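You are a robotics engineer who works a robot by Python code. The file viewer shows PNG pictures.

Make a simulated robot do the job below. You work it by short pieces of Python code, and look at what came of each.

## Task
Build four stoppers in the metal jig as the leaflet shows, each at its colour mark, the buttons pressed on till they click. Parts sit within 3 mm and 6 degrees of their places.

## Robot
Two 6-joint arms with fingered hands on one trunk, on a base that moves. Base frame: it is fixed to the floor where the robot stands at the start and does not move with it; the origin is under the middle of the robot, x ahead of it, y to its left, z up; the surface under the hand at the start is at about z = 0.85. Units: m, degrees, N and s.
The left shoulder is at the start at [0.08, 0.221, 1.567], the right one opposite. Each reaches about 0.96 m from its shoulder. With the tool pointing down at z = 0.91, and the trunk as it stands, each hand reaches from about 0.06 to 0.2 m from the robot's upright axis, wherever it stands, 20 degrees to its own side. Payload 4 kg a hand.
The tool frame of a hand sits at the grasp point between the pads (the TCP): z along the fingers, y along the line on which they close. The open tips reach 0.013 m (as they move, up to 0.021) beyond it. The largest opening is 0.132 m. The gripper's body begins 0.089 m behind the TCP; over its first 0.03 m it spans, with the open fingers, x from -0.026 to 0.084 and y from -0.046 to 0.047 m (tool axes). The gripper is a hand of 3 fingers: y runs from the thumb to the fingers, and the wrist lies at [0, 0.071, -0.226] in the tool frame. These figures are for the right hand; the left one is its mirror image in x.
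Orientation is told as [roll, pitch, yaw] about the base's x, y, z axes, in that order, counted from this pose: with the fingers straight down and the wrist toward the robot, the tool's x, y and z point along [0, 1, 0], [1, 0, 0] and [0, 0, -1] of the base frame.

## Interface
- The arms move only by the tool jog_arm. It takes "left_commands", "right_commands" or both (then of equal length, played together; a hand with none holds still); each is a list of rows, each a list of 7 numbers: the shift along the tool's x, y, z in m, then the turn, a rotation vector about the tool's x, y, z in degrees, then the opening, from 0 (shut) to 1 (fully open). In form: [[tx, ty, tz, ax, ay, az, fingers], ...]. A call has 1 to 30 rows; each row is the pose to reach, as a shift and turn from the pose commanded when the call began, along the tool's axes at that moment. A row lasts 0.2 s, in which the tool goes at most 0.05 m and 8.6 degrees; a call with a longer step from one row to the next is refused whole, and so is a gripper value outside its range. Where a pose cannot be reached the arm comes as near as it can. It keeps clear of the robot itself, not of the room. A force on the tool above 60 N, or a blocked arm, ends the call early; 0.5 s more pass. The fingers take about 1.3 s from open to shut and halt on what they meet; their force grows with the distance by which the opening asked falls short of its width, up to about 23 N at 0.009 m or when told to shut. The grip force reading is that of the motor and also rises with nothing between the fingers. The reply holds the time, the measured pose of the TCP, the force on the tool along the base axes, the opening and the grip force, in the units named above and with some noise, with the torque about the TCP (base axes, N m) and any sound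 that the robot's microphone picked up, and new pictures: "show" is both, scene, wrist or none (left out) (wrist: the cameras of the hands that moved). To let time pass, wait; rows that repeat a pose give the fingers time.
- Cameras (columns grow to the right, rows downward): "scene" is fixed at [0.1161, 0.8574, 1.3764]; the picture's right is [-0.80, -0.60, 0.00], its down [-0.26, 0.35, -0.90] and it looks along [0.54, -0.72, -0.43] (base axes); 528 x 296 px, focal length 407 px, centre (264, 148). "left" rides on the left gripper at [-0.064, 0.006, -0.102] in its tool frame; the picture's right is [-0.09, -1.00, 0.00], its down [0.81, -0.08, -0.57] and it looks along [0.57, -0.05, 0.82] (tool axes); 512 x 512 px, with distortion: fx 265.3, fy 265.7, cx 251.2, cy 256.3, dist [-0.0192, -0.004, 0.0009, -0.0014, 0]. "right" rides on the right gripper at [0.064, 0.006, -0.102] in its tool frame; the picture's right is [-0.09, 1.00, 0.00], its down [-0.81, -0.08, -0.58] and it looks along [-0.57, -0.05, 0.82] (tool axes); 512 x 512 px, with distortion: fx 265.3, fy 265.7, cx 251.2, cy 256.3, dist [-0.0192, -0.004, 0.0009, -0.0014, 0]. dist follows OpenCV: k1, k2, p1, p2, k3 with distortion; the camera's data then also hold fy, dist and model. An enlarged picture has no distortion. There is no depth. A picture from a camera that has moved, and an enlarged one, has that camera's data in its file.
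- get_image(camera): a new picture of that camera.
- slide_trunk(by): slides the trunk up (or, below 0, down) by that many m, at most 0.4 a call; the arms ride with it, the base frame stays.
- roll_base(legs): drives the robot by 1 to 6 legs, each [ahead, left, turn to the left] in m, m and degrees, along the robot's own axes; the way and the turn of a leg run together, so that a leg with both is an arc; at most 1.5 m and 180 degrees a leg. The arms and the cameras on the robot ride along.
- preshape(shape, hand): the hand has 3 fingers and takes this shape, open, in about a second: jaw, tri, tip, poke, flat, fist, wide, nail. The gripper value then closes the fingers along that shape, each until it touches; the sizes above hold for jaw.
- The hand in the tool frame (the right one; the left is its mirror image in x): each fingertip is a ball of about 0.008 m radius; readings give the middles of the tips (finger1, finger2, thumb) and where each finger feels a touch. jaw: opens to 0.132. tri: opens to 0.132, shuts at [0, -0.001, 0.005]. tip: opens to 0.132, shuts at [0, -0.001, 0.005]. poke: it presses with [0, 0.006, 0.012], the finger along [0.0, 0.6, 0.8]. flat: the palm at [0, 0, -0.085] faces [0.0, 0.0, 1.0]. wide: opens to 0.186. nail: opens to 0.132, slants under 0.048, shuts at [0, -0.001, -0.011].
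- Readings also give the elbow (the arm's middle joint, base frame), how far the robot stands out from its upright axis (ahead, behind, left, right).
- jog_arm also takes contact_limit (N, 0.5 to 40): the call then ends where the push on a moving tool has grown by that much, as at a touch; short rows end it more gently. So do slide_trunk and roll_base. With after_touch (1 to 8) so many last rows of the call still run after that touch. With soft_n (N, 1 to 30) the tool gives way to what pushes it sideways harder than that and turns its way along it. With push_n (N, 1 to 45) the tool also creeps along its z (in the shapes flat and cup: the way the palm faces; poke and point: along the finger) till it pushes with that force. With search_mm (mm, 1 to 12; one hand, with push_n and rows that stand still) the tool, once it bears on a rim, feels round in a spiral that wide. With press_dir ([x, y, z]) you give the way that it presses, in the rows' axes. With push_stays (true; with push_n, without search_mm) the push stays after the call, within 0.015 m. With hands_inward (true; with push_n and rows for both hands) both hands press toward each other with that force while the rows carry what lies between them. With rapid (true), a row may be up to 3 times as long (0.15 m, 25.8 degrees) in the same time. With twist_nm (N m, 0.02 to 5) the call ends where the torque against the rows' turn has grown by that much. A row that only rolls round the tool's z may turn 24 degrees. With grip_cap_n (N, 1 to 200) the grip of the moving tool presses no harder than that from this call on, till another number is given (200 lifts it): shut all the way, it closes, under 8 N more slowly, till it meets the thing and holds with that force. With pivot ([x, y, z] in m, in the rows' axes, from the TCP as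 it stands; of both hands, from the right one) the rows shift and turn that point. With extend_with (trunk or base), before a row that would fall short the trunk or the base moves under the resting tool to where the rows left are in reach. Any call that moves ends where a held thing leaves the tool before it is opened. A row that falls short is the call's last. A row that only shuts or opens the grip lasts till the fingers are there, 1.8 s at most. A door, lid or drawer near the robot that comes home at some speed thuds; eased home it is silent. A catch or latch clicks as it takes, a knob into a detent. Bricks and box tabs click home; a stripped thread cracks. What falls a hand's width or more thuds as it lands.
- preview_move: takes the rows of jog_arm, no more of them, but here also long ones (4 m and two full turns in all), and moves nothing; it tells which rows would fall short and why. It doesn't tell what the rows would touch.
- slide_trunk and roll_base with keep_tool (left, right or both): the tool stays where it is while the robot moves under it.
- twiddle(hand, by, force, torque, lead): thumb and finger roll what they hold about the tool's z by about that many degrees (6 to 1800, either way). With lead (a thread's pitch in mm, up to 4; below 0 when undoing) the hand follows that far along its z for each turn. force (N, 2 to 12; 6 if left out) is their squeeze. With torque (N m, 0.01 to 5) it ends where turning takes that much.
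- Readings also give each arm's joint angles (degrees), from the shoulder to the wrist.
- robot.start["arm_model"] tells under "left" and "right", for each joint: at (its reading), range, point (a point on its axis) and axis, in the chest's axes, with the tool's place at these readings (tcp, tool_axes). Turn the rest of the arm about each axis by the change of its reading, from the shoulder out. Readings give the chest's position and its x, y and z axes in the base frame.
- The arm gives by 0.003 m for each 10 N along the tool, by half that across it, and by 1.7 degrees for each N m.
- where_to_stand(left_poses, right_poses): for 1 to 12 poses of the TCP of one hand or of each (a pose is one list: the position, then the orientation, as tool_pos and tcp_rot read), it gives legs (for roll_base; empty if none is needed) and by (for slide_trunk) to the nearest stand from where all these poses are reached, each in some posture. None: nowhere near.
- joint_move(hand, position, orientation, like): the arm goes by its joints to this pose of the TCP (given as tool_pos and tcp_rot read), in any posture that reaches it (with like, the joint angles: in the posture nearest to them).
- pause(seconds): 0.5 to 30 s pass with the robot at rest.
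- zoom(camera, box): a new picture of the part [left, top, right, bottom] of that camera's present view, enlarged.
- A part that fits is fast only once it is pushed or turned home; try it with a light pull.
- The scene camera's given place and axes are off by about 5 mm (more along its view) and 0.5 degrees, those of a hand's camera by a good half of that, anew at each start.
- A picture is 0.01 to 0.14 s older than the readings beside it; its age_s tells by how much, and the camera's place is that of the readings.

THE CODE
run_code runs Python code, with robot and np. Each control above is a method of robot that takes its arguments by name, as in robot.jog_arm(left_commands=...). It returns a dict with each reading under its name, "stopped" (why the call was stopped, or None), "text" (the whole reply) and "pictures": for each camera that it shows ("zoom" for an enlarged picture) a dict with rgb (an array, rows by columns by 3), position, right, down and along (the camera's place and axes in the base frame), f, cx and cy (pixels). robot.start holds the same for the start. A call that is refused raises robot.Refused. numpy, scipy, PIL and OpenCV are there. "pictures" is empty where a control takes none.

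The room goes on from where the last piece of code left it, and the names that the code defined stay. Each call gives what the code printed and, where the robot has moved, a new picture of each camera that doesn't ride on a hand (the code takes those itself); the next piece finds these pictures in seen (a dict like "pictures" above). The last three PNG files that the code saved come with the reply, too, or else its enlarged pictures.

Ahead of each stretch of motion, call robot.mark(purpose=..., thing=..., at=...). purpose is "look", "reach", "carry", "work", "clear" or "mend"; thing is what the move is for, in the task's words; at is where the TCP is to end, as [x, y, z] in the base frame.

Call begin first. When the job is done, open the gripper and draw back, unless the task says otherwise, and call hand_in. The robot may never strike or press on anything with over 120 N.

Request:
begin()

```text
The code runs in /workdir/runs/start0.
time_s: 0.0
left_tool_pos: [0.7299, 0.2216, 1.0558]
left_tcp_rot: [-0.1, -28.6, 0.0]
left_wrist_force: [-1.0, -1.3, 0.7]
left_wrist_torque: [-0.02, 0.0, 0.0]
left_finger_gap: 0.132
left_grip_force: 0.0
left_shape: jaw
left_fingertips: [[-0.0116, 0.074, 0.0043], [0.0121, 0.0742, 0.0055], [0.0001, -0.0751, 0.0049]]
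left_joint angles: [0.0, 36.5, 0.0, 60.4, 0.0, -108.1, 0.0]
left_elbow: [0.3347, 0.2214, 1.2863]
right_tool_pos: [0.6691, -0.1345, 1.0546]
right_tcp_rot: [-0.1, 0.0, 0.1]
right_wrist_force: [0.5, 0.1, -0.3]
right_wrist_torque: [0.0, 0.0, -0.01]
right_finger_gap: 0.1317
right_grip_force: 0.0
right_shape: jaw
right_fingertips: [[0.0113, 0.074, 0.0049], [-0.0126, 0.0741, 0.0051], [0.0, -0.0748, 0.004]]
right_joint angles: [-7.5, 58.3, 0.0, 17.7, 5.3, -115.5, 8.1]
right_elbow: [0.4177, -0.1768, 1.404]
trunk travel left (down, up): [-0.819, 0.021]
robot x, y, heading: [-0.004, -0.0007, -0.1]
stands out: [0.807, 0.29, 0.293, 0.301]
chest position: [0.0066, -0.0003, 1.5667]
chest axes: [[1.0, 0.0, -0.0039], [0.0, 1.0, -0.0003], [0.0039, 0.0003, 1.0]]
at 0 s; pictures: scene
```

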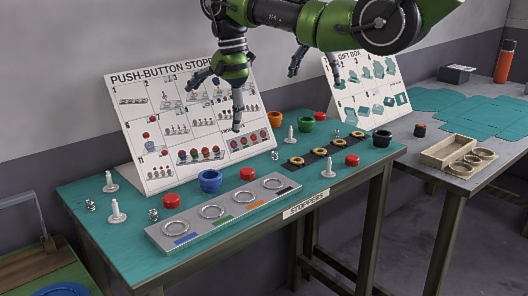

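```python
from PIL import Image
import cv2, json
def save(p,name):
    Image.fromarray(p['rgb']).save(name)
print(robot.start.keys())
r=robot.zoom(camera='scene',box=[95,50,285,200]); save(r['pictures']['zoom'],'z1.png'); print(r['text']); print(r['pictures']['zoom']['rgb'].shape)
r=robot.get_image(camera='left'); L0=r['pictures']['left']; save(L0,'l.png')
r=robot.get_image(camera='right'); R0=r['pictures']['right']; save(R0,'r.png')
print({k:v for k,v in R0.items() if k!='rgb'})
print(robot.start['arm_model'])
```

```text
dict_keys(['stopped', 'text', 'time_s', 'left_tool_pos', 'left_tcp_rot', 'left_wrist_force', 'left_wrist_torque', 'left_finger_gap', 'left_grip_force', 'left_shape', 'left_fingertips', 'left_joint angles', 'left_elbow', 'right_tool_pos', 'right_tcp_rot', 'right_wrist_force', 'right_wrist_torque', 'right_finger_gap', 'right_grip_force', 'right_shape', 'right_fingertips', 'right_joint angles', 'right_elbow', 'trunk travel left (down, up)', 'robot x, y, heading', 'stands out', 'chest position', 'chest axes', 'pictures', 'arm_model'])
1.97 times; it has an f, cx and cy of its own
(296, 528, 3)
{'position': array([ 0.6781, -0.0681,  1.156 ]), 'right': array([ 9.957e-01, -9.300e-02, -9.000e-04]), 'down': array([-0.0755, -0.8141,  0.5758]), 'along': array([-0.0543, -0.5732, -0.8176]), 'f': 265.3, 'cx': 251.2, 'cy': 256.3, 'fy': 265.7, 'dist': array([-0.0192, -0.004 ,  0.0009, -0.0014,  0.    ]), 'model': 'radial', 'age_s': 0.021}
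{'left': {'at': [0.0, 36.51, 0.0, 60.37, 0.0, -108.07, 0.0], 'range': [[-107.0, 107.0], [-66.0, 124.0], [0.0, 0.0], [2.0, 147.0], [-164.0, 164.0], [-115.0, 115.0], [-172.0, 172.0]], 'point': [[0.0734, 0.2204, 0.1041], [0.0738, 0.2204, 0.0005], [0.1411, 0.2205, -0.0897], [0.3286, 0.2205, -0.2773], [0.4418, 0.2205, -0.3015], [0.6726, 0.2205, -0.2727], [0.6593, 0.2205, -0.3414]], 'axis': [[-0.0039, -0.0003, 1.0], [0.0, -1.0, -0.0003], [0.0, 0.0, 0.0], [0.0, -1.0, -0.0003], [-0.9923, 0.0001, -0.1236], [0.0, -1.0, -0.0003], [0.1902, -0.0003, 0.9817]], 'slides': [False, False, False, False, False, False, False], 'tcp': [0.7203, 0.2206, -0.5043], 'tool_axes': [[0.0, 1.0, 0.0003], [0.8743, -0.0002, 0.4853], [0.4853, 0.0003, -0.8743]]}, 'right': {'at': [-7.51, 58.33, 0.0, 17.66, 5.32, -115.53, 8.08], 'range': [[-107.0, 107.0], [-66.0, 124.0], [0.0, 0.0], [2.0, 147.0], [-164.0, 164.0], [-115.0, 115.0], [-172.0, 172.0]], 'point': [[0.0734, -0.2213, 0.104], [0.0738, -0.2212, 0.0004], [0.169, -0.2087, -0.0583], [0.4106, -0.1769, -0.1629], [0.5071, -0.1642, -0.2258], [0.731, -0.1347, -0.2812], [0.6863, -0.1347, -0.3351]], 'axis': [[0.0039, 0.0003, -1.0], [0.1307, -0.9914, 0.0003], [0.0, 0.0, 0.0], [0.1307, -0.9914, 0.0003], [0.9629, 0.1269, -0.2383], [0.1082, -0.9901, -0.0898], [-0.6382, 0.0, -0.7699]], 'slides': [False, False, False, False, False, False, False], 'tcp': [0.6616, -0.1347, -0.5073], 'tool_axes': [[-0.0001, 1.0, 0.0001], [1.0, 0.0001, 0.006], [0.006, 0.0001, -1.0]]}}
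at 0 s; pictures: z1.png, l.png, r.png
```

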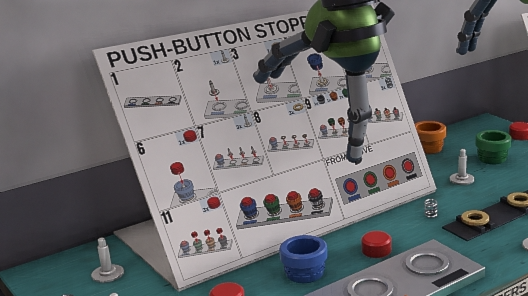

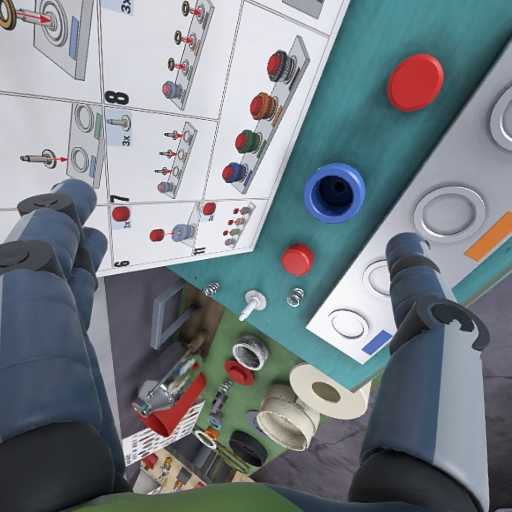

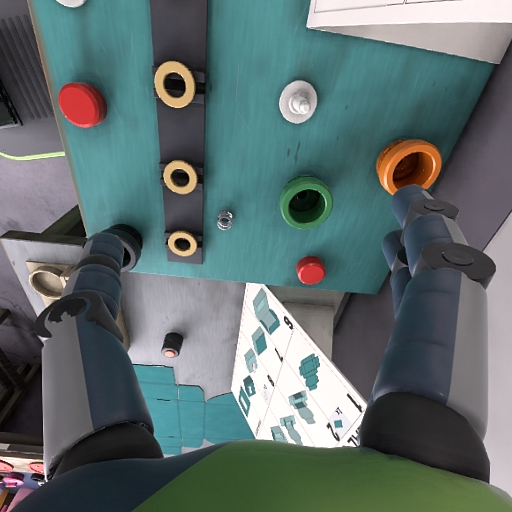

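```python
def zoom(cam,box,name=None,rot=0,scale=1):
    r=robot.zoom(camera=cam,box=box); p=r['pictures']['zoom']
    if name:
        im=Image.fromarray(p['rgb'])
        if scale!=1: im=im.resize((int(im.width*scale),int(im.height*scale)),Image.LANCZOS)
        if rot: im=im.rotate(rot,expand=True)
        im.save(name)
    return p
zoom('scene',[105,72,195,122],'z1.png',scale=2)
zoom('scene',[175,60,265,110],'z2.png',scale=2)
zoom('scene',[115,108,205,158],'z3.png',scale=2)
```

```text
at 0 s; pictures: z1.png, z2.png, z3.png
```

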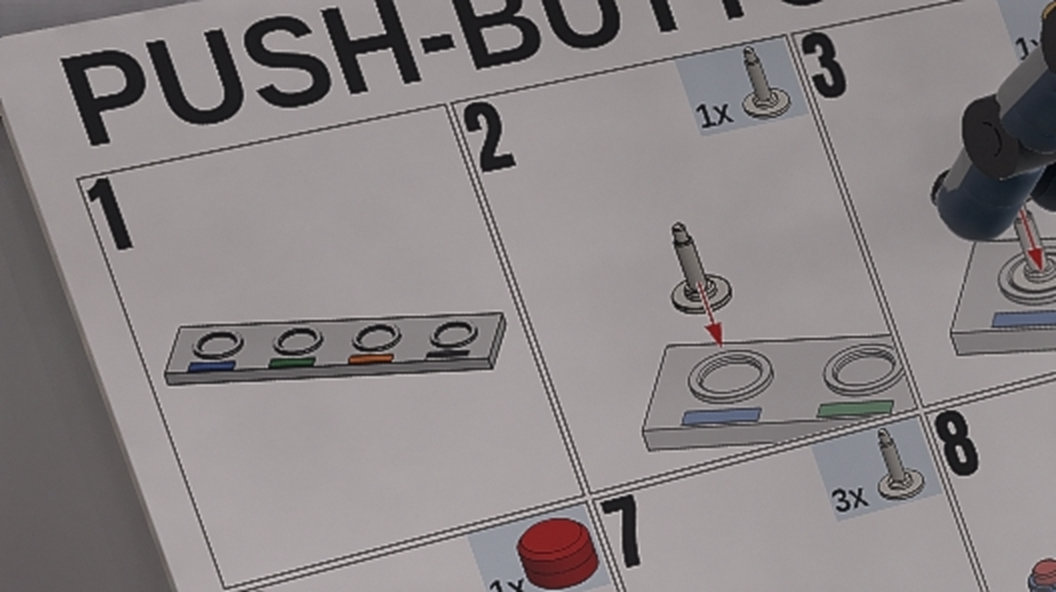

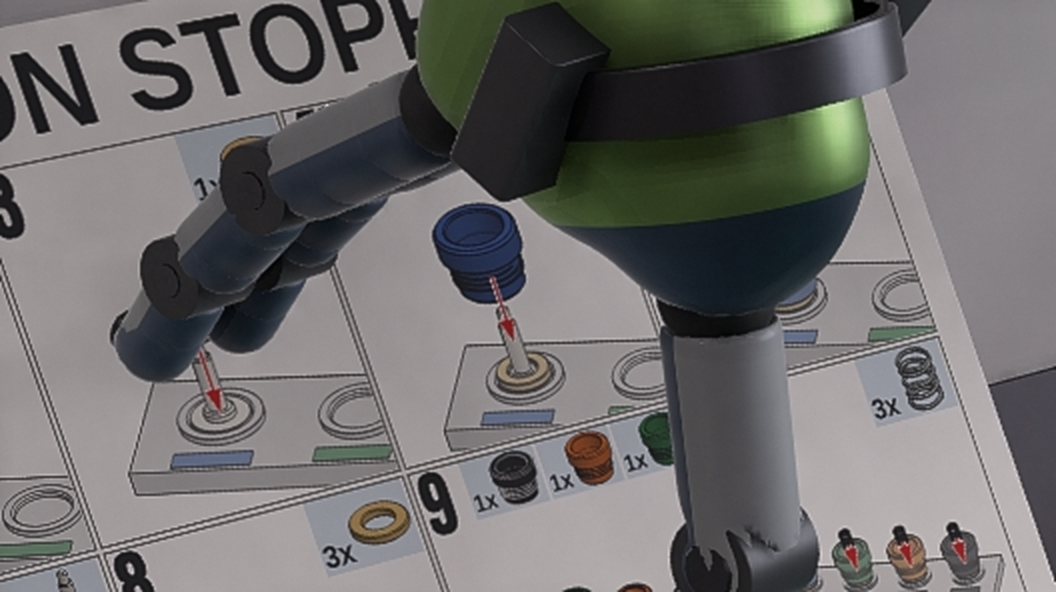

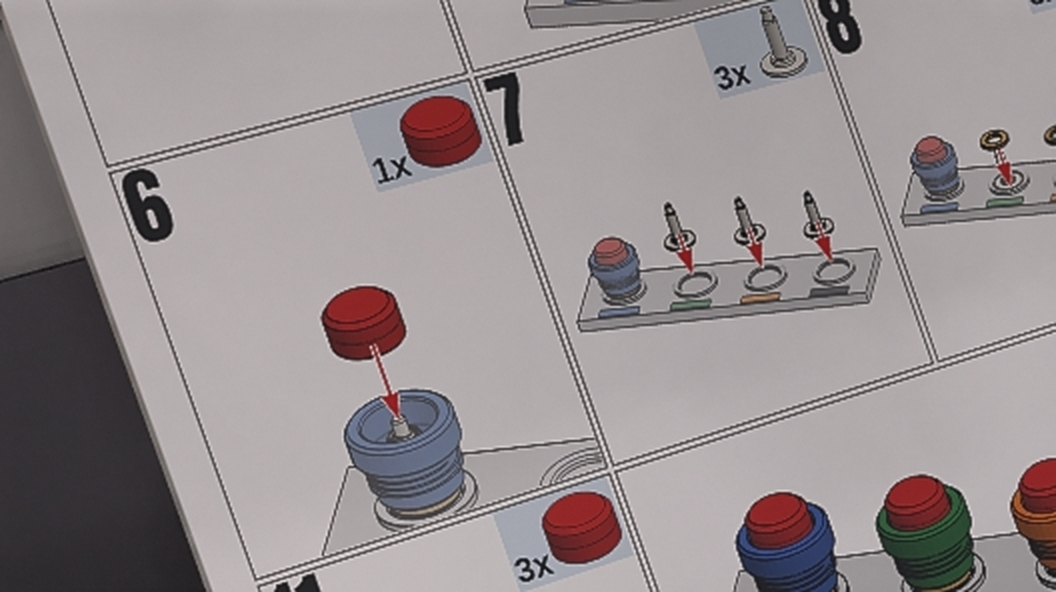

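```python
zoom('left',[0,0,210,210],'z1.png',rot=-90,scale=2)
zoom('left',[100,0,330,230],'z2.png',rot=-90,scale=2)
zoom('left',[100,140,260,300],'z3.png',rot=-90,scale=2)
```

```text
at 0 s; pictures: z1.png, z2.png, z3.png
```

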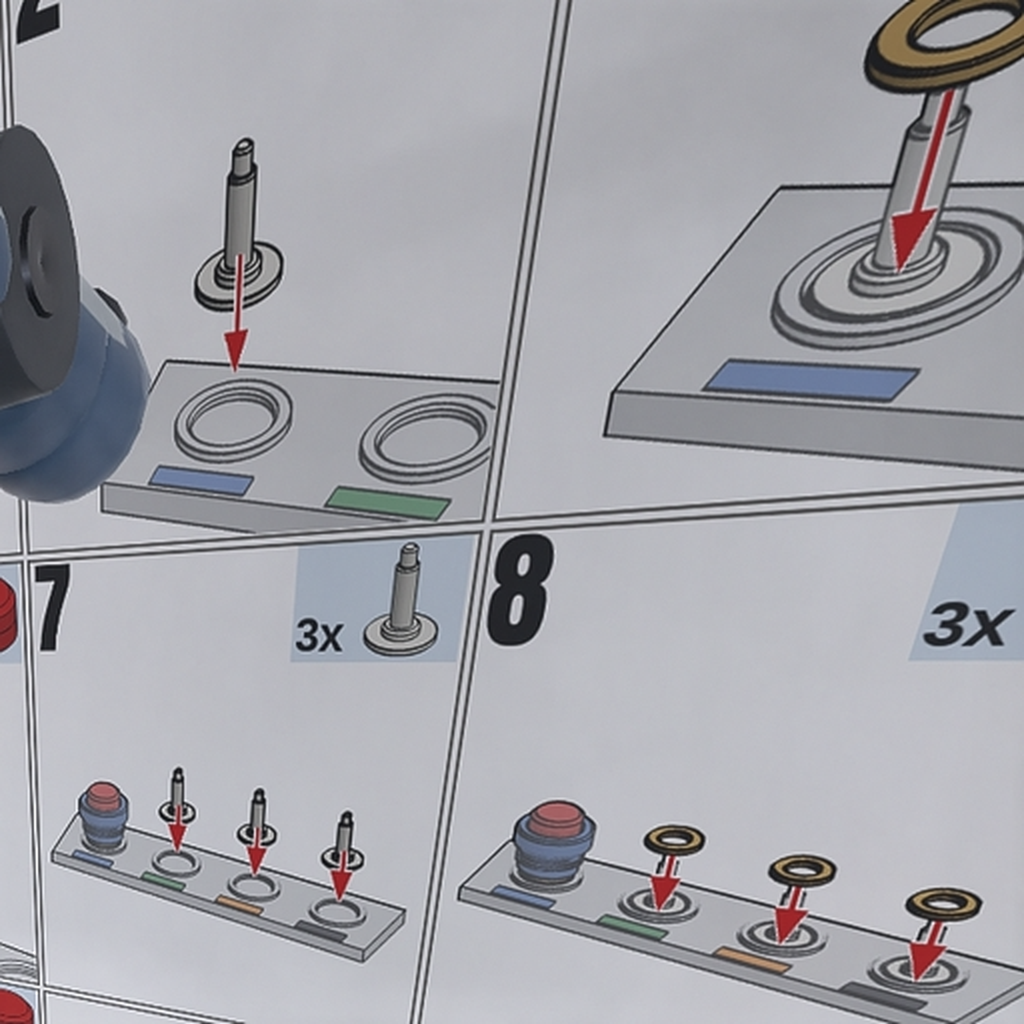

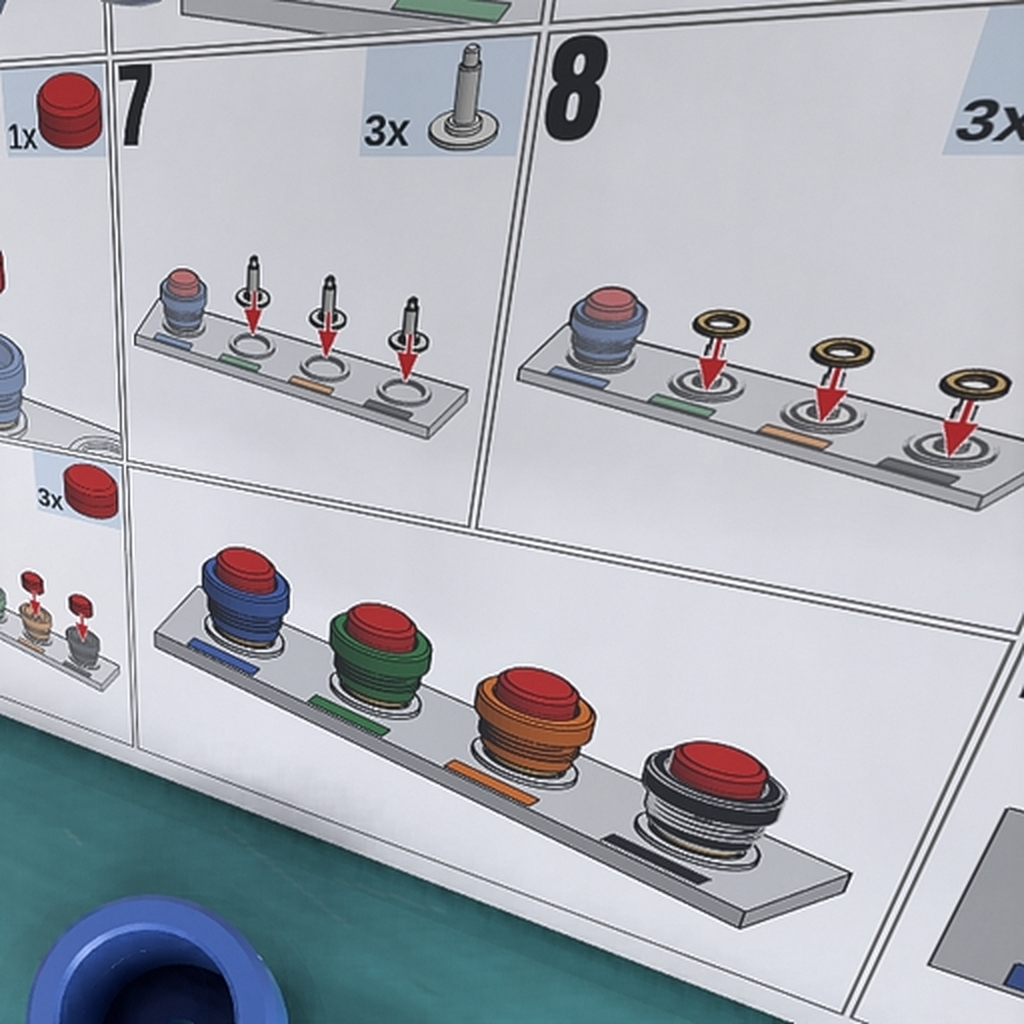

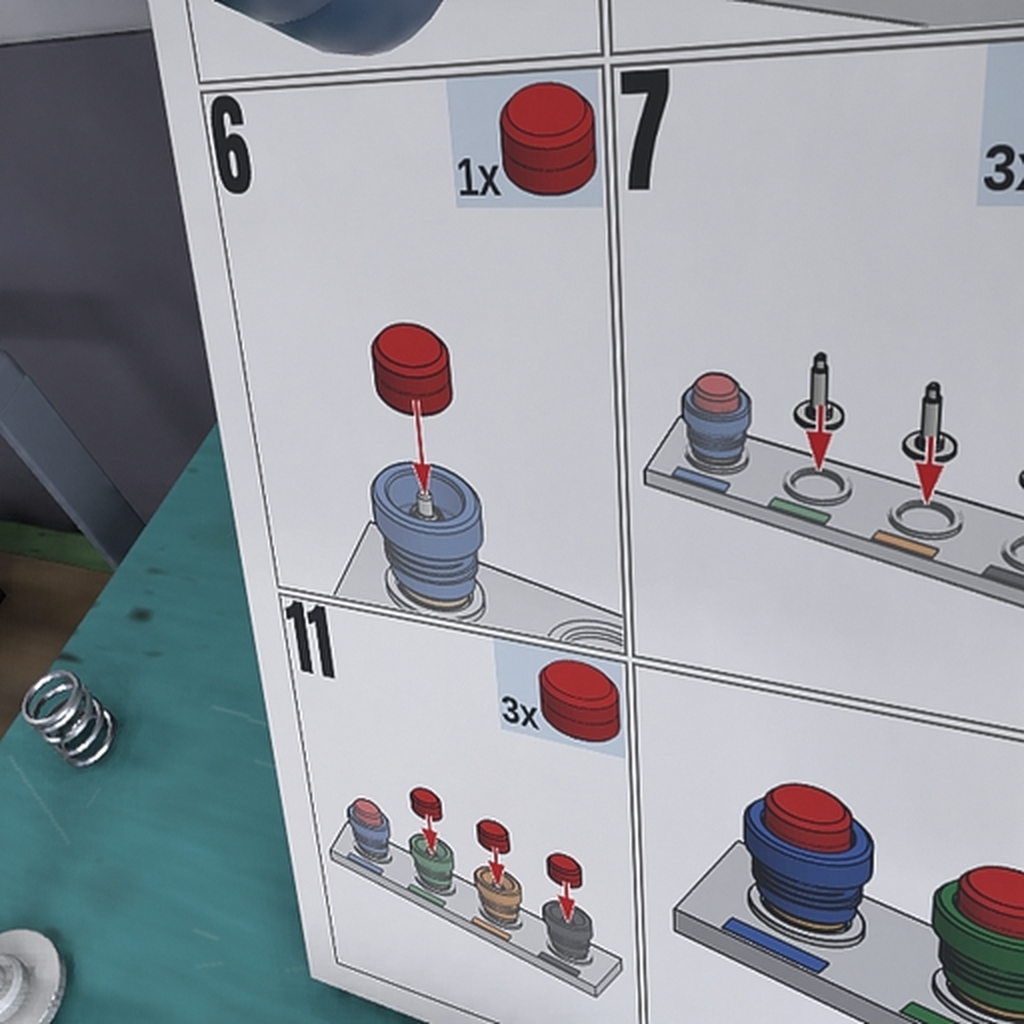

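```python
Z={}
Z['a']=zoom('scene',[50,160,190,240],'z1.png',scale=2)
Z['b']=zoom('scene',[140,160,320,262],'z2.png',scale=2)
Z['c']=zoom('scene',[255,100,415,190],'z3.png',scale=2)
for k in Z: print({a:v for a,v in Z[k].items() if a!='rgb'})
```

```text
{'position': array([0.1161, 0.8574, 1.3764]), 'right': array([-0.8004, -0.5995,  0.    ]), 'down': array([-0.2606,  0.348 , -0.9005]), 'along': array([ 0.5398, -0.7208, -0.4348]), 'f': 1504.5, 'cx': 796.8, 'cy': -44.4, 'age_s': 0.077}
{'position': array([0.1161, 0.8574, 1.3764]), 'right': array([-0.8004, -0.5995,  0.    ]), 'down': array([-0.2606,  0.348 , -0.9005]), 'along': array([ 0.5398, -0.7208, -0.4348]), 'f': 1180.0, 'cx': 362.7, 'cy': -34.8, 'age_s': 0.077}
{'position': array([0.1161, 0.8574, 1.3764]), 'right': array([-0.8004, -0.5995,  0.    ]), 'down': array([-0.2606,  0.348 , -0.9005]), 'along': array([ 0.5398, -0.7208, -0.4348]), 'f': 1337.3, 'cx': 30.5, 'cy': 157.9, 'age_s': 0.077}
at 0 s; pictures: z1.png, z2.png, z3.png
```

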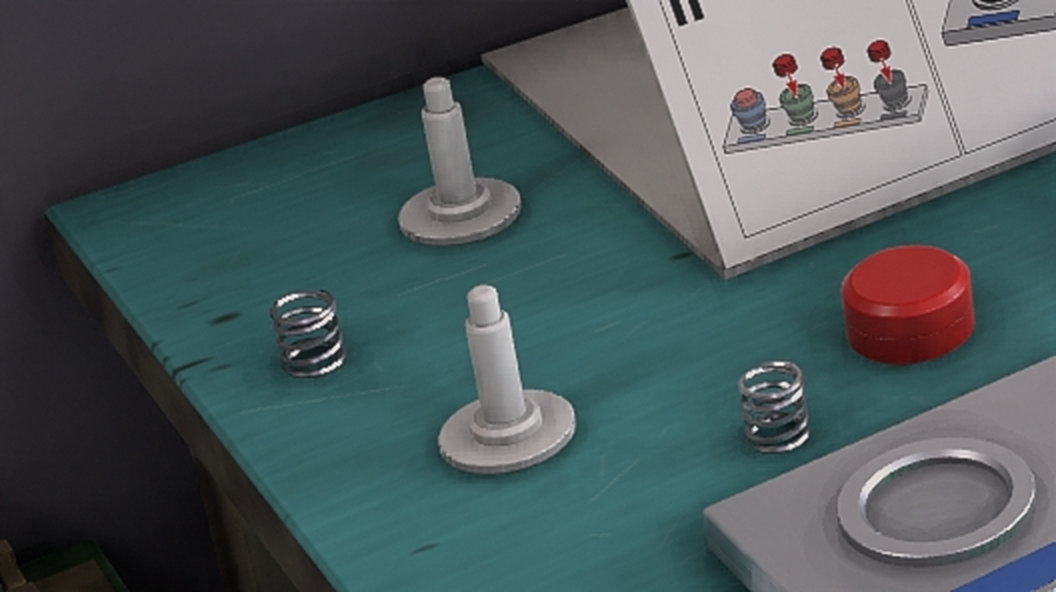

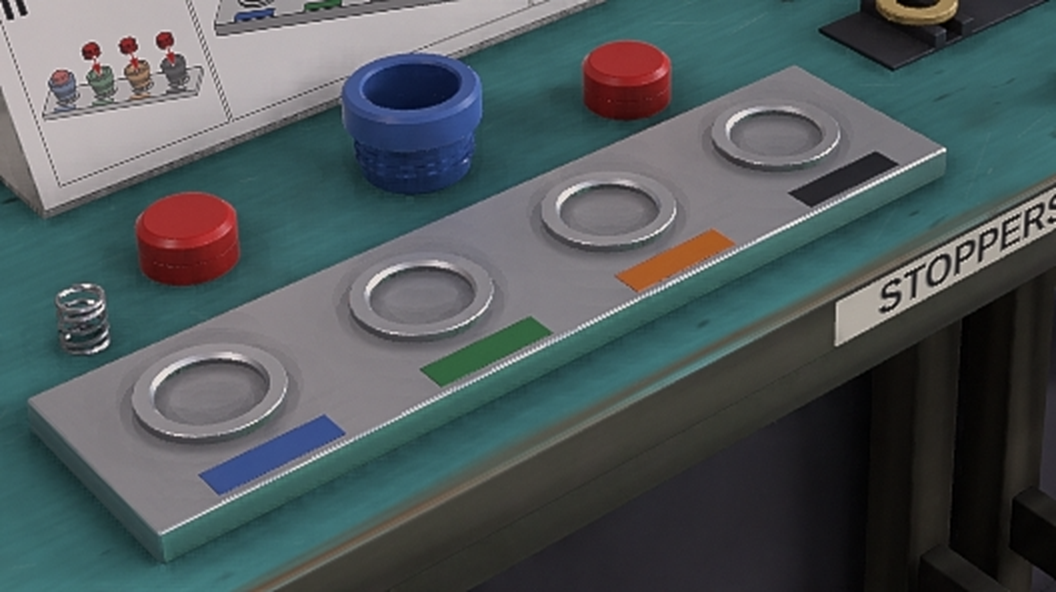

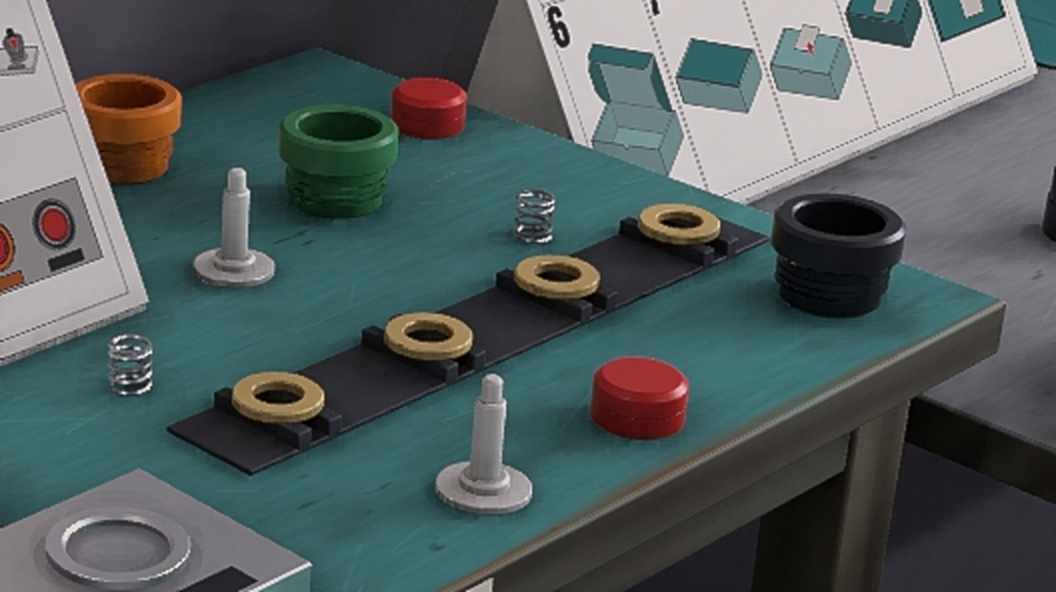

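```python
def ray(p,u,v):
    if 'dist' in p and p.get('dist') is not None and np.any(p['dist']):
        K=np.array([[p['f'],0,p['cx']],[0,p.get('fy',p['f']),p['cy']],[0,0,1]])
        xy=cv2.undistortPoints(np.array([[[u,v]]],float),K,np.array(p['dist']))[0,0]
    else: xy=((u-p['cx'])/p['f'],(v-p['cy'])/p.get('fy',p['f']))
    d=np.array(p['right'])*xy[0]+np.array(p['down'])*xy[1]+np.array(p['along'])
    return np.array(p['position']),d/np.linalg.norm(d)
def onz(p,u,v,z):
    o,d=ray(p,u,v); return o+d*(z-o[2])/d[2]
def proj(p,X):
    X=np.atleast_2d(X)-p['position']
    c=np.stack([X@p['right'],X@p['down'],X@p['along']],1)
    if 'dist' in p and p.get('dist') is not None and np.any(p['dist']):
        K=np.array([[p['f'],0,p['cx']],[0,p.get('fy',p['f']),p['cy']],[0,0,1]])
        return cv2.projectPoints(c,np.zeros(3),np.zeros(3),K,np.array(p['dist']))[0][:,0]
    return np.stack([p['cx']+p['f']*c[:,0]/c[:,2],p['cy']+p.get('fy',p['f'])*c[:,1]/c[:,2]],1)
def tri(*obs):
    A=np.zeros((3,3));b=np.zeros(3);rs=[]
    for p,u,v in obs:
        o,d=ray(p,u,v);M=np.eye(3)-np.outer(d,d);A+=M;b+=M@o;rs.append((o,M))
    X=np.linalg.solve(A,b)
    return X,[float(np.linalg.norm(M@(X-o))) for o,M in rs]
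np.set_printoptions(precision=4,suppress=True)
Z['r1']=zoom('right',[40,0,340,300],'z1.png',scale=2)
Z['r2']=zoom('right',[250,60,480,290],'z2.png',scale=2)
Z['l1']=zoom('left',[272,40,512,280],'z3.png',scale=2)
for k in ['r1','r2','l1']: print({a:v for a,v in Z[k].items() if a!='rgb'})
```

```text
{'position': array([ 0.6781, -0.0681,  1.156 ]), 'right': array([ 0.9957, -0.093 , -0.0009]), 'down': array([-0.0755, -0.8141,  0.5758]), 'along': array([-0.0543, -0.5732, -0.8176]), 'f': 435.2, 'cx': 361.2, 'cy': 439.7, 'age_s': 0.021}
{'position': array([ 0.6781, -0.0681,  1.156 ]), 'right': array([ 0.9957, -0.093 , -0.0009]), 'down': array([-0.0755, -0.8141,  0.5758]), 'along': array([-0.0543, -0.5732, -0.8176]), 'f': 566.6, 'cx': 2.4, 'cy': 437.5, 'age_s': 0.021}
{'position': array([0.6845, 0.1568, 1.1481]), 'right': array([-0.8742, -0.0928, -0.4766]), 'down': array([-0.3419,  0.8146,  0.4686]), 'along': array([ 0.3447,  0.5726, -0.7438]), 'f': 532.2, 'cx': -41.9, 'cy': 460.9, 'age_s': 0.015}
at 0 s; pictures: z1.png, z2.png, z3.png
```

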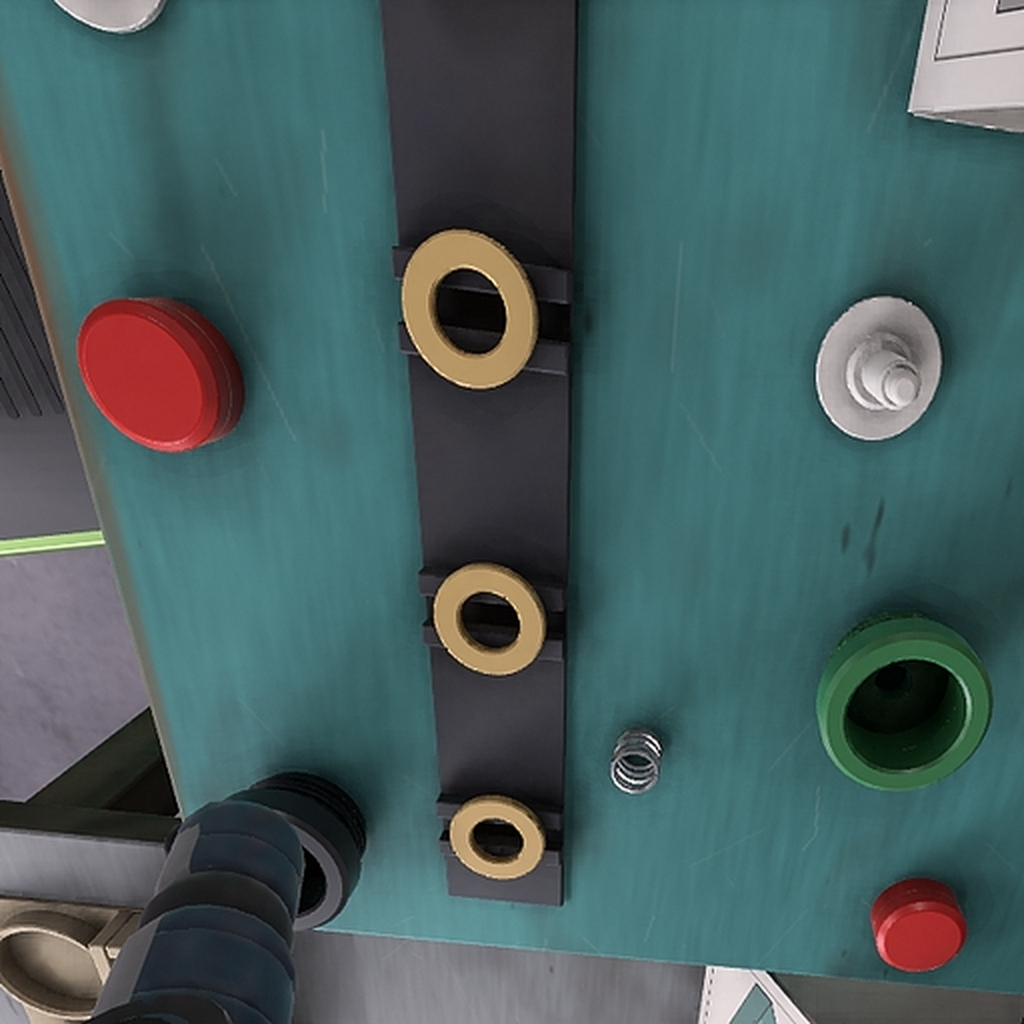

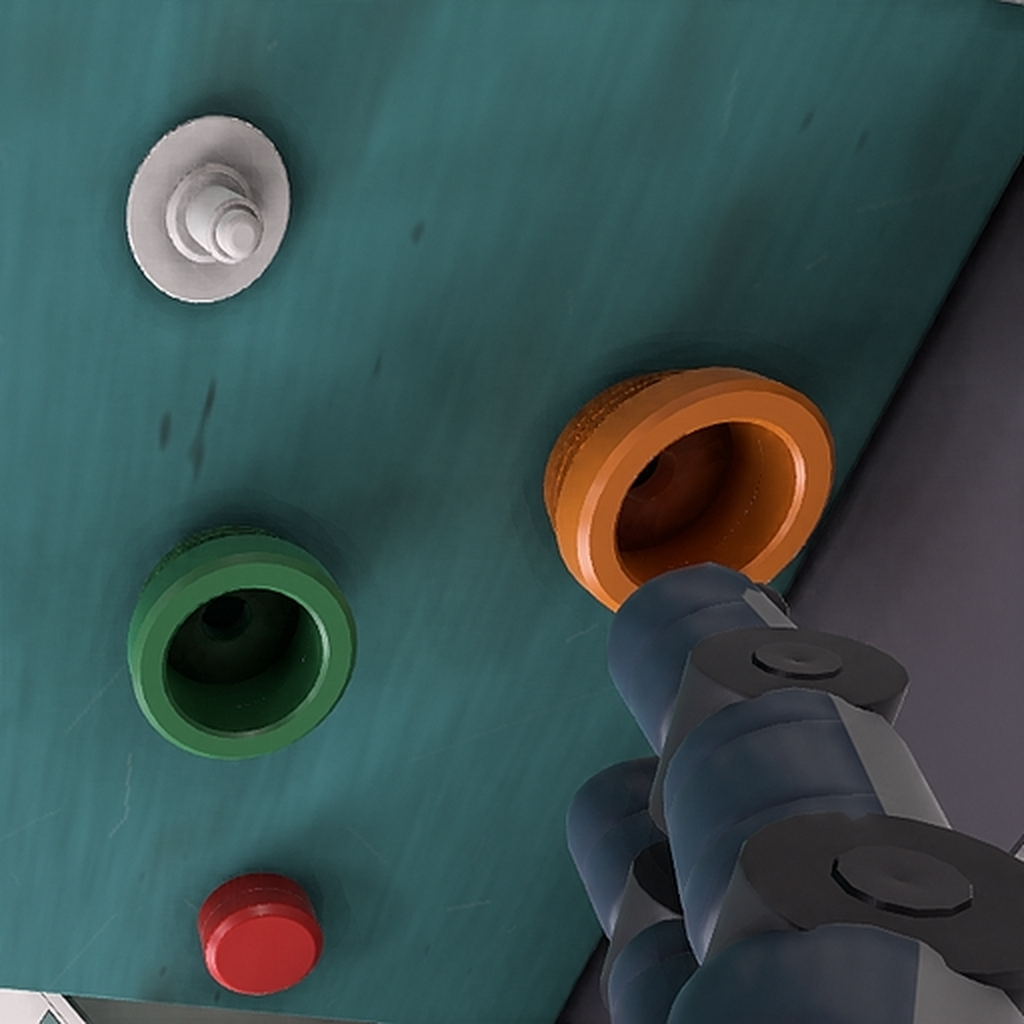

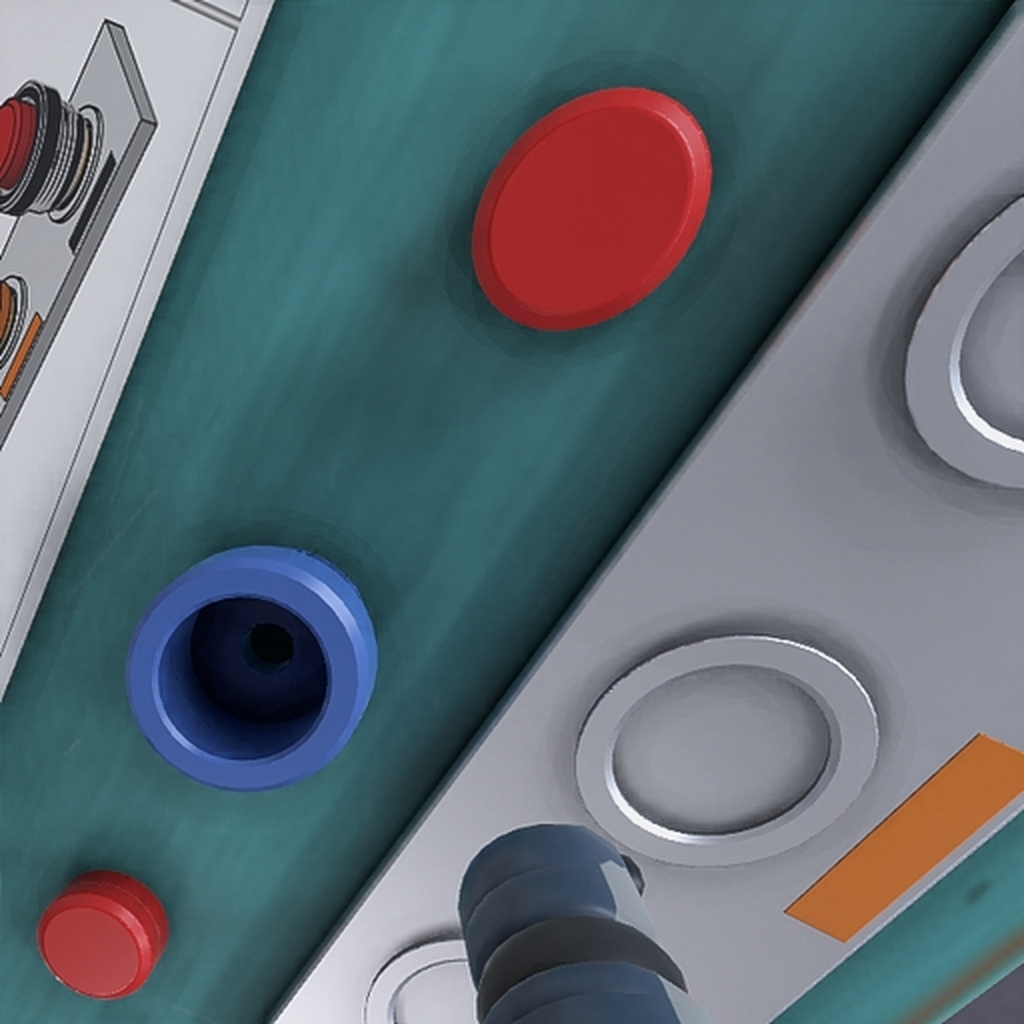

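```python
def o(k,u,v,s=2): return (Z[k],(u+0.5)/s-0.5,(v+0.5)/s-0.5)
pts={
'ring2':[o('c',429,333),o('r1',469,309)],
'ring3':[o('c',557,274),o('r1',489,619)],
'ring4':[o('c',679,221),o('r1',497,838)],
'stemC_top':[o('c',237,172),o('r1',901,388),o('r2',239,240)],
'stemC_disc':[o('c',234,265),o('r1',878,367),o('r2',208,209)],
'btnR1':[o('c',641,376),o('r1',147,375)],
'btnR2':[o('c',429,92),o('r1',921,938),o('r2',263,952)],
'green':[o('c',339,124),o('r1',905,714),o('r2',245,661)],
'orange':[o('c',127,91),o('r2',708,506)],
'springR2':[o('c',535,198),o('r1',635,772)],
'btnL1':[o('b',627,62),o('l1',592,211)],
'btnL2':[o('b',187,217),o('l1',95,946)],
'blue':[o('b',412,86),o('l1',244,675)],
'seat3':[o('b',609,208),o('l1',727,750)],
}
for k,v in pts.items(): print(k,*tri(*v))
Z['l2']=zoom('left',[190,230,330,370],'z1.png',scale=2)
Z['l3']=zoom('left',[290,170,510,390],'z2.png',scale=2)
```

```text
ring2 [ 0.609  -0.0697  0.8679] [0.0024289963265732074, 0.002428996326573176]
ring3 [ 0.5928 -0.1552  0.869 ] [0.001704392878895439, 0.0017043928788954964]
ring4 [ 0.5741 -0.24    0.87  ] [0.0007572468254702238, 0.000757246825470317]
stemC_top [ 0.723  -0.0962  0.9045] [0.005750415500790722, 0.002850497910394456, 0.0029747887986191707]
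stemC_disc [ 0.7235 -0.0953  0.8582] [0.004968095567639064, 0.002497028800760438, 0.0024809991986550236]
btnR1 [ 0.5147 -0.0771  0.873 ] [0.0012133330693354899, 0.0012133330693355434]
btnR2 [ 0.7385 -0.2965  0.8801] [0.003456644848878547, 0.0016158417970973695, 0.0018442417116900976]
green [ 0.7268 -0.1884  0.8989] [0.0041025502437552425, 0.0022251665801998697, 0.0019322293344626968]
orange [ 0.833  -0.1605  0.8982] [0.004088535278274959, 0.004088535278274938]
springR2 [ 0.634  -0.2121  0.8763] [0.002158038548034373, 0.002158038548034557]
btnL1 [0.6918 0.1535 0.874 ] [0.004576307517097729, 0.004576307517097655]
btnL2 [0.7523 0.355  0.8718] [0.0034954339617649867, 0.0034954339617648336]
blue [0.7279 0.2506 0.892 ] [0.004338186026440449, 0.004338186026440632]
seat3 [0.6258 0.2465 0.8709] [0.004566795929495672, 0.0045667959294957644]
at 0 s; pictures: z1.png, z2.png
```

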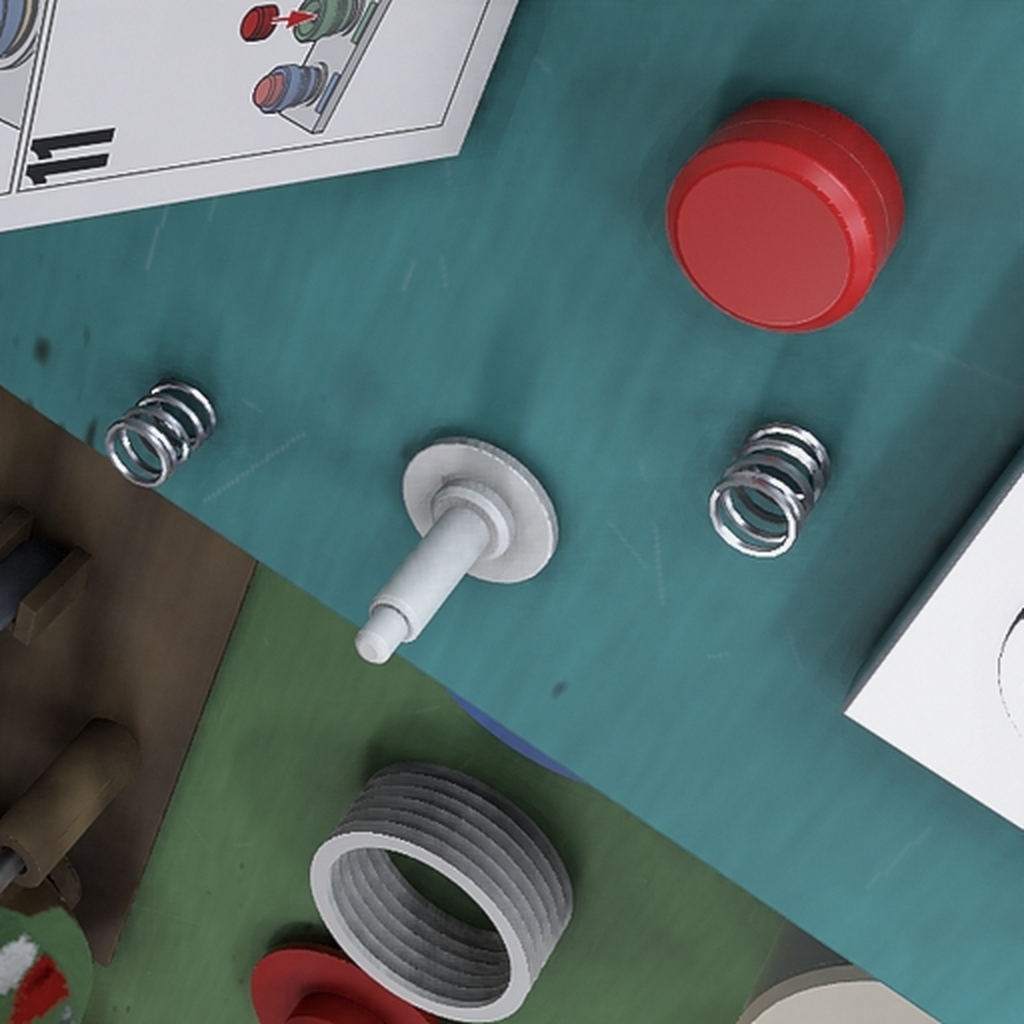

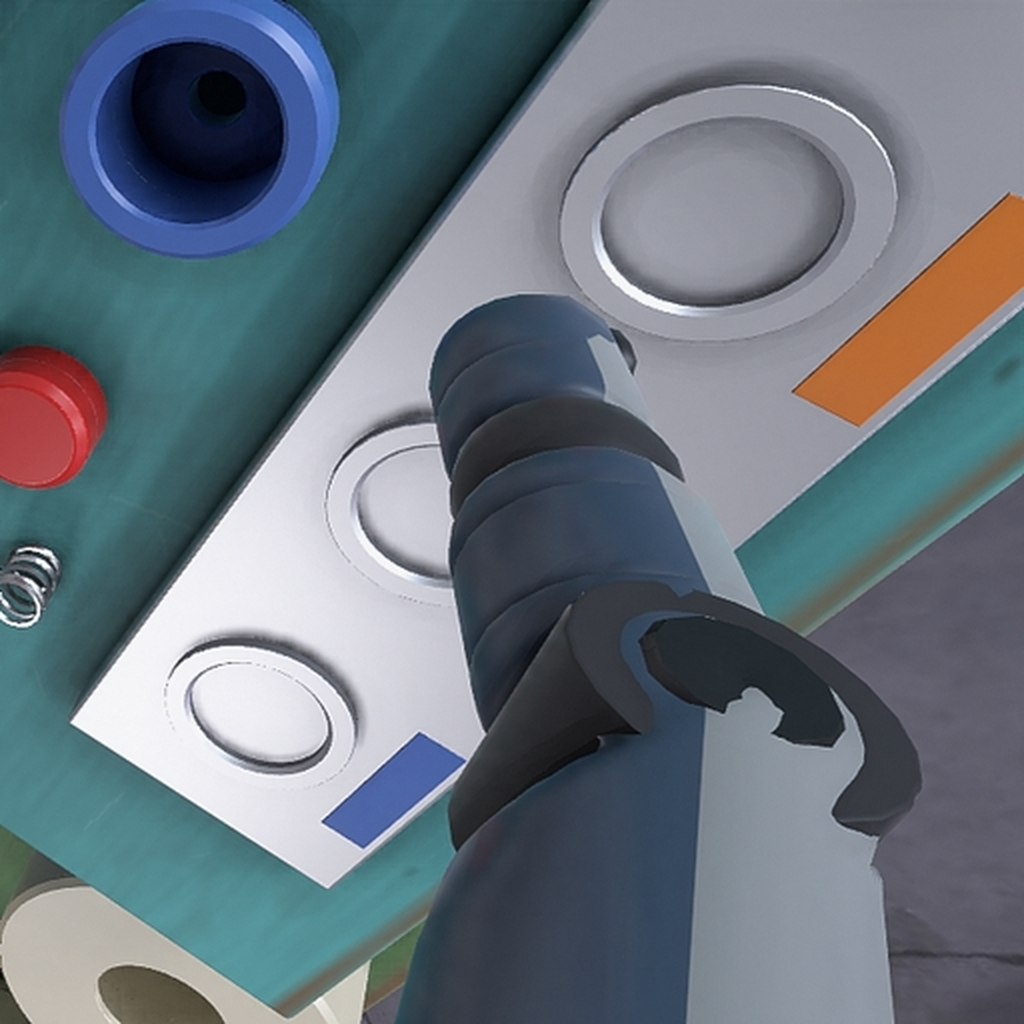

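```python
from scipy.spatial.transform import Rotation as Rot
from scipy.optimize import least_squares
S0=robot.start['pictures']['scene']
more={
'stemA_top':[o('a',482,291),o('l2',373,646)],
'stemA_disc':[o('a',507,428),o('l2',479,512)],
'springL1':[o('a',771,379),o('l2',755,515)],
'springL2':[o('a',302,306),o('l2',139,452)],
'seat1':[o('b',210,389),o('l3',260,714)],
'jigFL':[o('b',165,533),o('l3',329,887)],
'jigBL':[o('b',29,400),o('l3',72,720)],
'leafL':[o('a',727,268),o('l2',458,155)],
'leafR':[o('c',147,300),o('r1',910,111)],
'stripFR':[o('c',768,237),o('r1',448,895)],
}
for k,v in more.items(): print(k,*tri(*v))
for k,(ob,z) in {'stemB':(o('a',460,208),0.858),'stemA':(o('a',507,428),0.858),'stemD':(o('c',484,484),0.858),'stemC':(o('c',234,265),0.858),'ring1':(o('c',279,394),0.868),'black':(o('c',839,217),0.895),'springR1':(o('c',130,345),0.876),'seat2':(o('b',421,296),0.871),'seat4':(o('b',776,134),0.871),
 'tblBL':(o('a',48,212),0.853),'tblFR':(o('c',1004,303),0.853),'tblBR':(o('c',320,48),0.853),'tblFL':(o('l3',288,1015),0.853),'leafBackL':(o('a',483,58),0.853)}.items(): print(k,onz(*ob,z))
print(onz(S0,130,295,0.853))
```

```text
stemA_top [0.8054 0.4649 0.903 ] [0.002278855398822654, 0.002278855398822723]
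stemA_disc [0.8053 0.465  0.8558] [0.0023258807028545304, 0.0023258807028547148]
springL1 [0.7418 0.4169 0.8727] [0.002732695297378002, 0.0027326952973784277]
springL2 [0.8869 0.477  0.8722] [0.0022173652894520047, 0.002217365289451922]
seat1 [0.6643 0.4229 0.8697] [0.003214005428461408, 0.0032140054284614827]
jigFL [0.6237 0.4814 0.8663] [0.0014309522644360675, 0.0014309522644362807]
jigBL [0.715  0.4627 0.8659] [0.0025706117193036795, 0.0025706117193039085]
leafL [0.8202 0.3726 0.8579] [0.0027295914377796315, 0.0027295914377796953]
leafR [ 0.7328 -0.0376  0.859 ] [0.004528685663097874, 0.004528685663097935]
stripFR [ 0.5425 -0.2729  0.8586] [0.0008576594012297479, 0.0008576594012298319]
stemB [0.924  0.4013 0.858 ]
stemA [0.806  0.4664 0.858 ]
stemD [0.5351 0.0199 0.858 ]
stemC [ 0.7284 -0.0938  0.858 ]
ring1 [0.6313 0.0198 0.868 ]
black [ 0.4961 -0.2316  0.895 ]
springR1 [0.6976 0.0328 0.876 ]
seat2 [0.6468 0.3384 0.871 ]
seat4 [0.6097 0.1633 0.871 ]
tblBL [1.0389 0.4803 0.853 ]
tblFR [ 0.4312 -0.2784  0.853 ]
tblBR [ 0.8585 -0.3789  0.853 ]
tblFL [0.6106 0.5675 0.853 ]
leafBackL [1.0158 0.3297 0.853 ]
[0.6044 0.5838 0.853 ]
at 0 s; pictures: none, as the robot has not moved
```

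```python
AM=robot.start['arm_model']
R00=np.array([[0,1,0],[1,0,0],[0,0,-1.]]).T
def rpy2R(rpy): return Rot.from_euler('xyz',rpy,degrees=True).as_matrix()@R00
def R2rpy(R): return Rot.from_matrix(R@R00.T).as_euler('xyz',degrees=True)
def rod(a,t):
    K=np.array([[0,-a[2],a[1]],[a[2],0,-a[0]],[-a[1],a[0],0]]); return np.eye(3)+np.sin(t)*K+(1-np.cos(t))*K@K
def fk(h,q,full=False):
    m=AM[h];R=np.eye(3);t=np.zeros(3);P=[];A=[]
    for i in range(7):
        a=np.array(m['axis'][i]);p=np.array(m['point'][i])
        P.append(R@p+t);A.append(R@a)
        if i==2: continue
        Ri=rod(a/np.linalg.norm(a),np.radians(q[i]-m['at'][i]))
        t=t+R@(p-Ri@p);R=R@Ri
    out=(R@np.array(m['tcp'])+t,R@np.array(m['tool_axes']).T)
    return out+(np.array(P),np.array(A)) if full else out
idx=[0,1,3,4,5,6]
def ik(h,p,R,q0):
    q=np.array(q0,float);rg=np.array(AM[h]['range'])
    for it in range(60):
        pp,RR,P,A=fk(h,q,True)
        e=np.r_[p-pp,0.3*Rot.from_matrix(R@RR.T).as_rotvec()]
        if np.linalg.norm(e)<1e-4: return q,0
        J=np.array([np.r_[np.cross(A[i],pp-P[i]),0.3*A[i]] for i in idx]).T
        dq=np.degrees(J.T@np.linalg.solve(J@J.T+1e-4*np.eye(6),e))
        dq*=min(1,25/np.abs(dq).max())
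        q[idx]+=dq;q=np.clip(q,rg[:,0],rg[:,1])
    return q,np.linalg.norm(e)
def ikw(h,pos,rpy,stand,q0=None):
    x,y,th,dz=stand
    Rb=Rot.from_euler('z',th,degrees=True).as_matrix()
    c=np.array([x,y,1.5667+dz])+Rb@np.array([0.0106,0,0])
    if q0 is None: q0=AM[h]['at']
    return ik(h,Rb.T@(np.array(pos)-c),Rb.T@rpy2R(rpy),q0)
print(rpy2R([-0.1,-28.6,0]))
for dz in [0,-0.1,-0.2]:
  for yaw in [0,30,60,90,120,150]:
    q,e=ikw('left',[0.665,0.423,0.9],[0,0,yaw],(0.1,0.15,-12,dz)); print(dz,yaw,q.round(0),round(e,3))
```

```text
[[ 0.0008  0.878   0.4787]
 [ 1.      0.     -0.0017]
 [-0.0015  0.4787 -0.878 ]]
0 0 [  20.   24.    0.   53.   -6. -115.   -9.] 0.009
0 30 [  25.   23.    0.   54.   12. -115.   19.] 0.002
0 60 [  28.   20.    0.   59.   28. -108.   46.] 0
0 90 [ 31.  14.   0.  68.  38. -95.  70.] 0
0 120 [ 31.   8.   0.  76.  40. -78.  95.] 0
0 150 [ 28.   2.   0.  82.  33. -59. 123.] 0
-0.1 0 [  20.   21.    0.   78.   -8. -115.  -12.] 0.154
-0.1 30 [  25.   20.    0.   78.   16. -115.   25.] 0.138
-0.1 60 [  28.   17.    0.   80.   32. -115.   56.] 0.06
-0.1 90 [  31.   12.    0.   87.   40. -109.   82.] 0
-0.1 120 [ 31.   6.   0.  94.  39. -91. 105.] 0
-0.1 150 [ 28.   1.   0. 100.  29. -74. 132.] 0
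-0.2 0 [  18.   24.    0.  100.  -15. -115.  -19.] 0.326
-0.2 30 [  27.   24.    0.   97.   25. -115.   35.] 0.284
-0.2 60 [  29.   20.    0.   95.   41. -115.   69.] 0.157
-0.2 90 [  31.   15.    0.  100.   45. -115.   93.] 0.038
-0.2 120 [  31.   10.    0.  107.   40. -104.  116.] 0
-0.2 150 [ 28.   5.   0. 113.  28. -88. 140.] 0
at 0 s; pictures: none, as the robot has not moved
```

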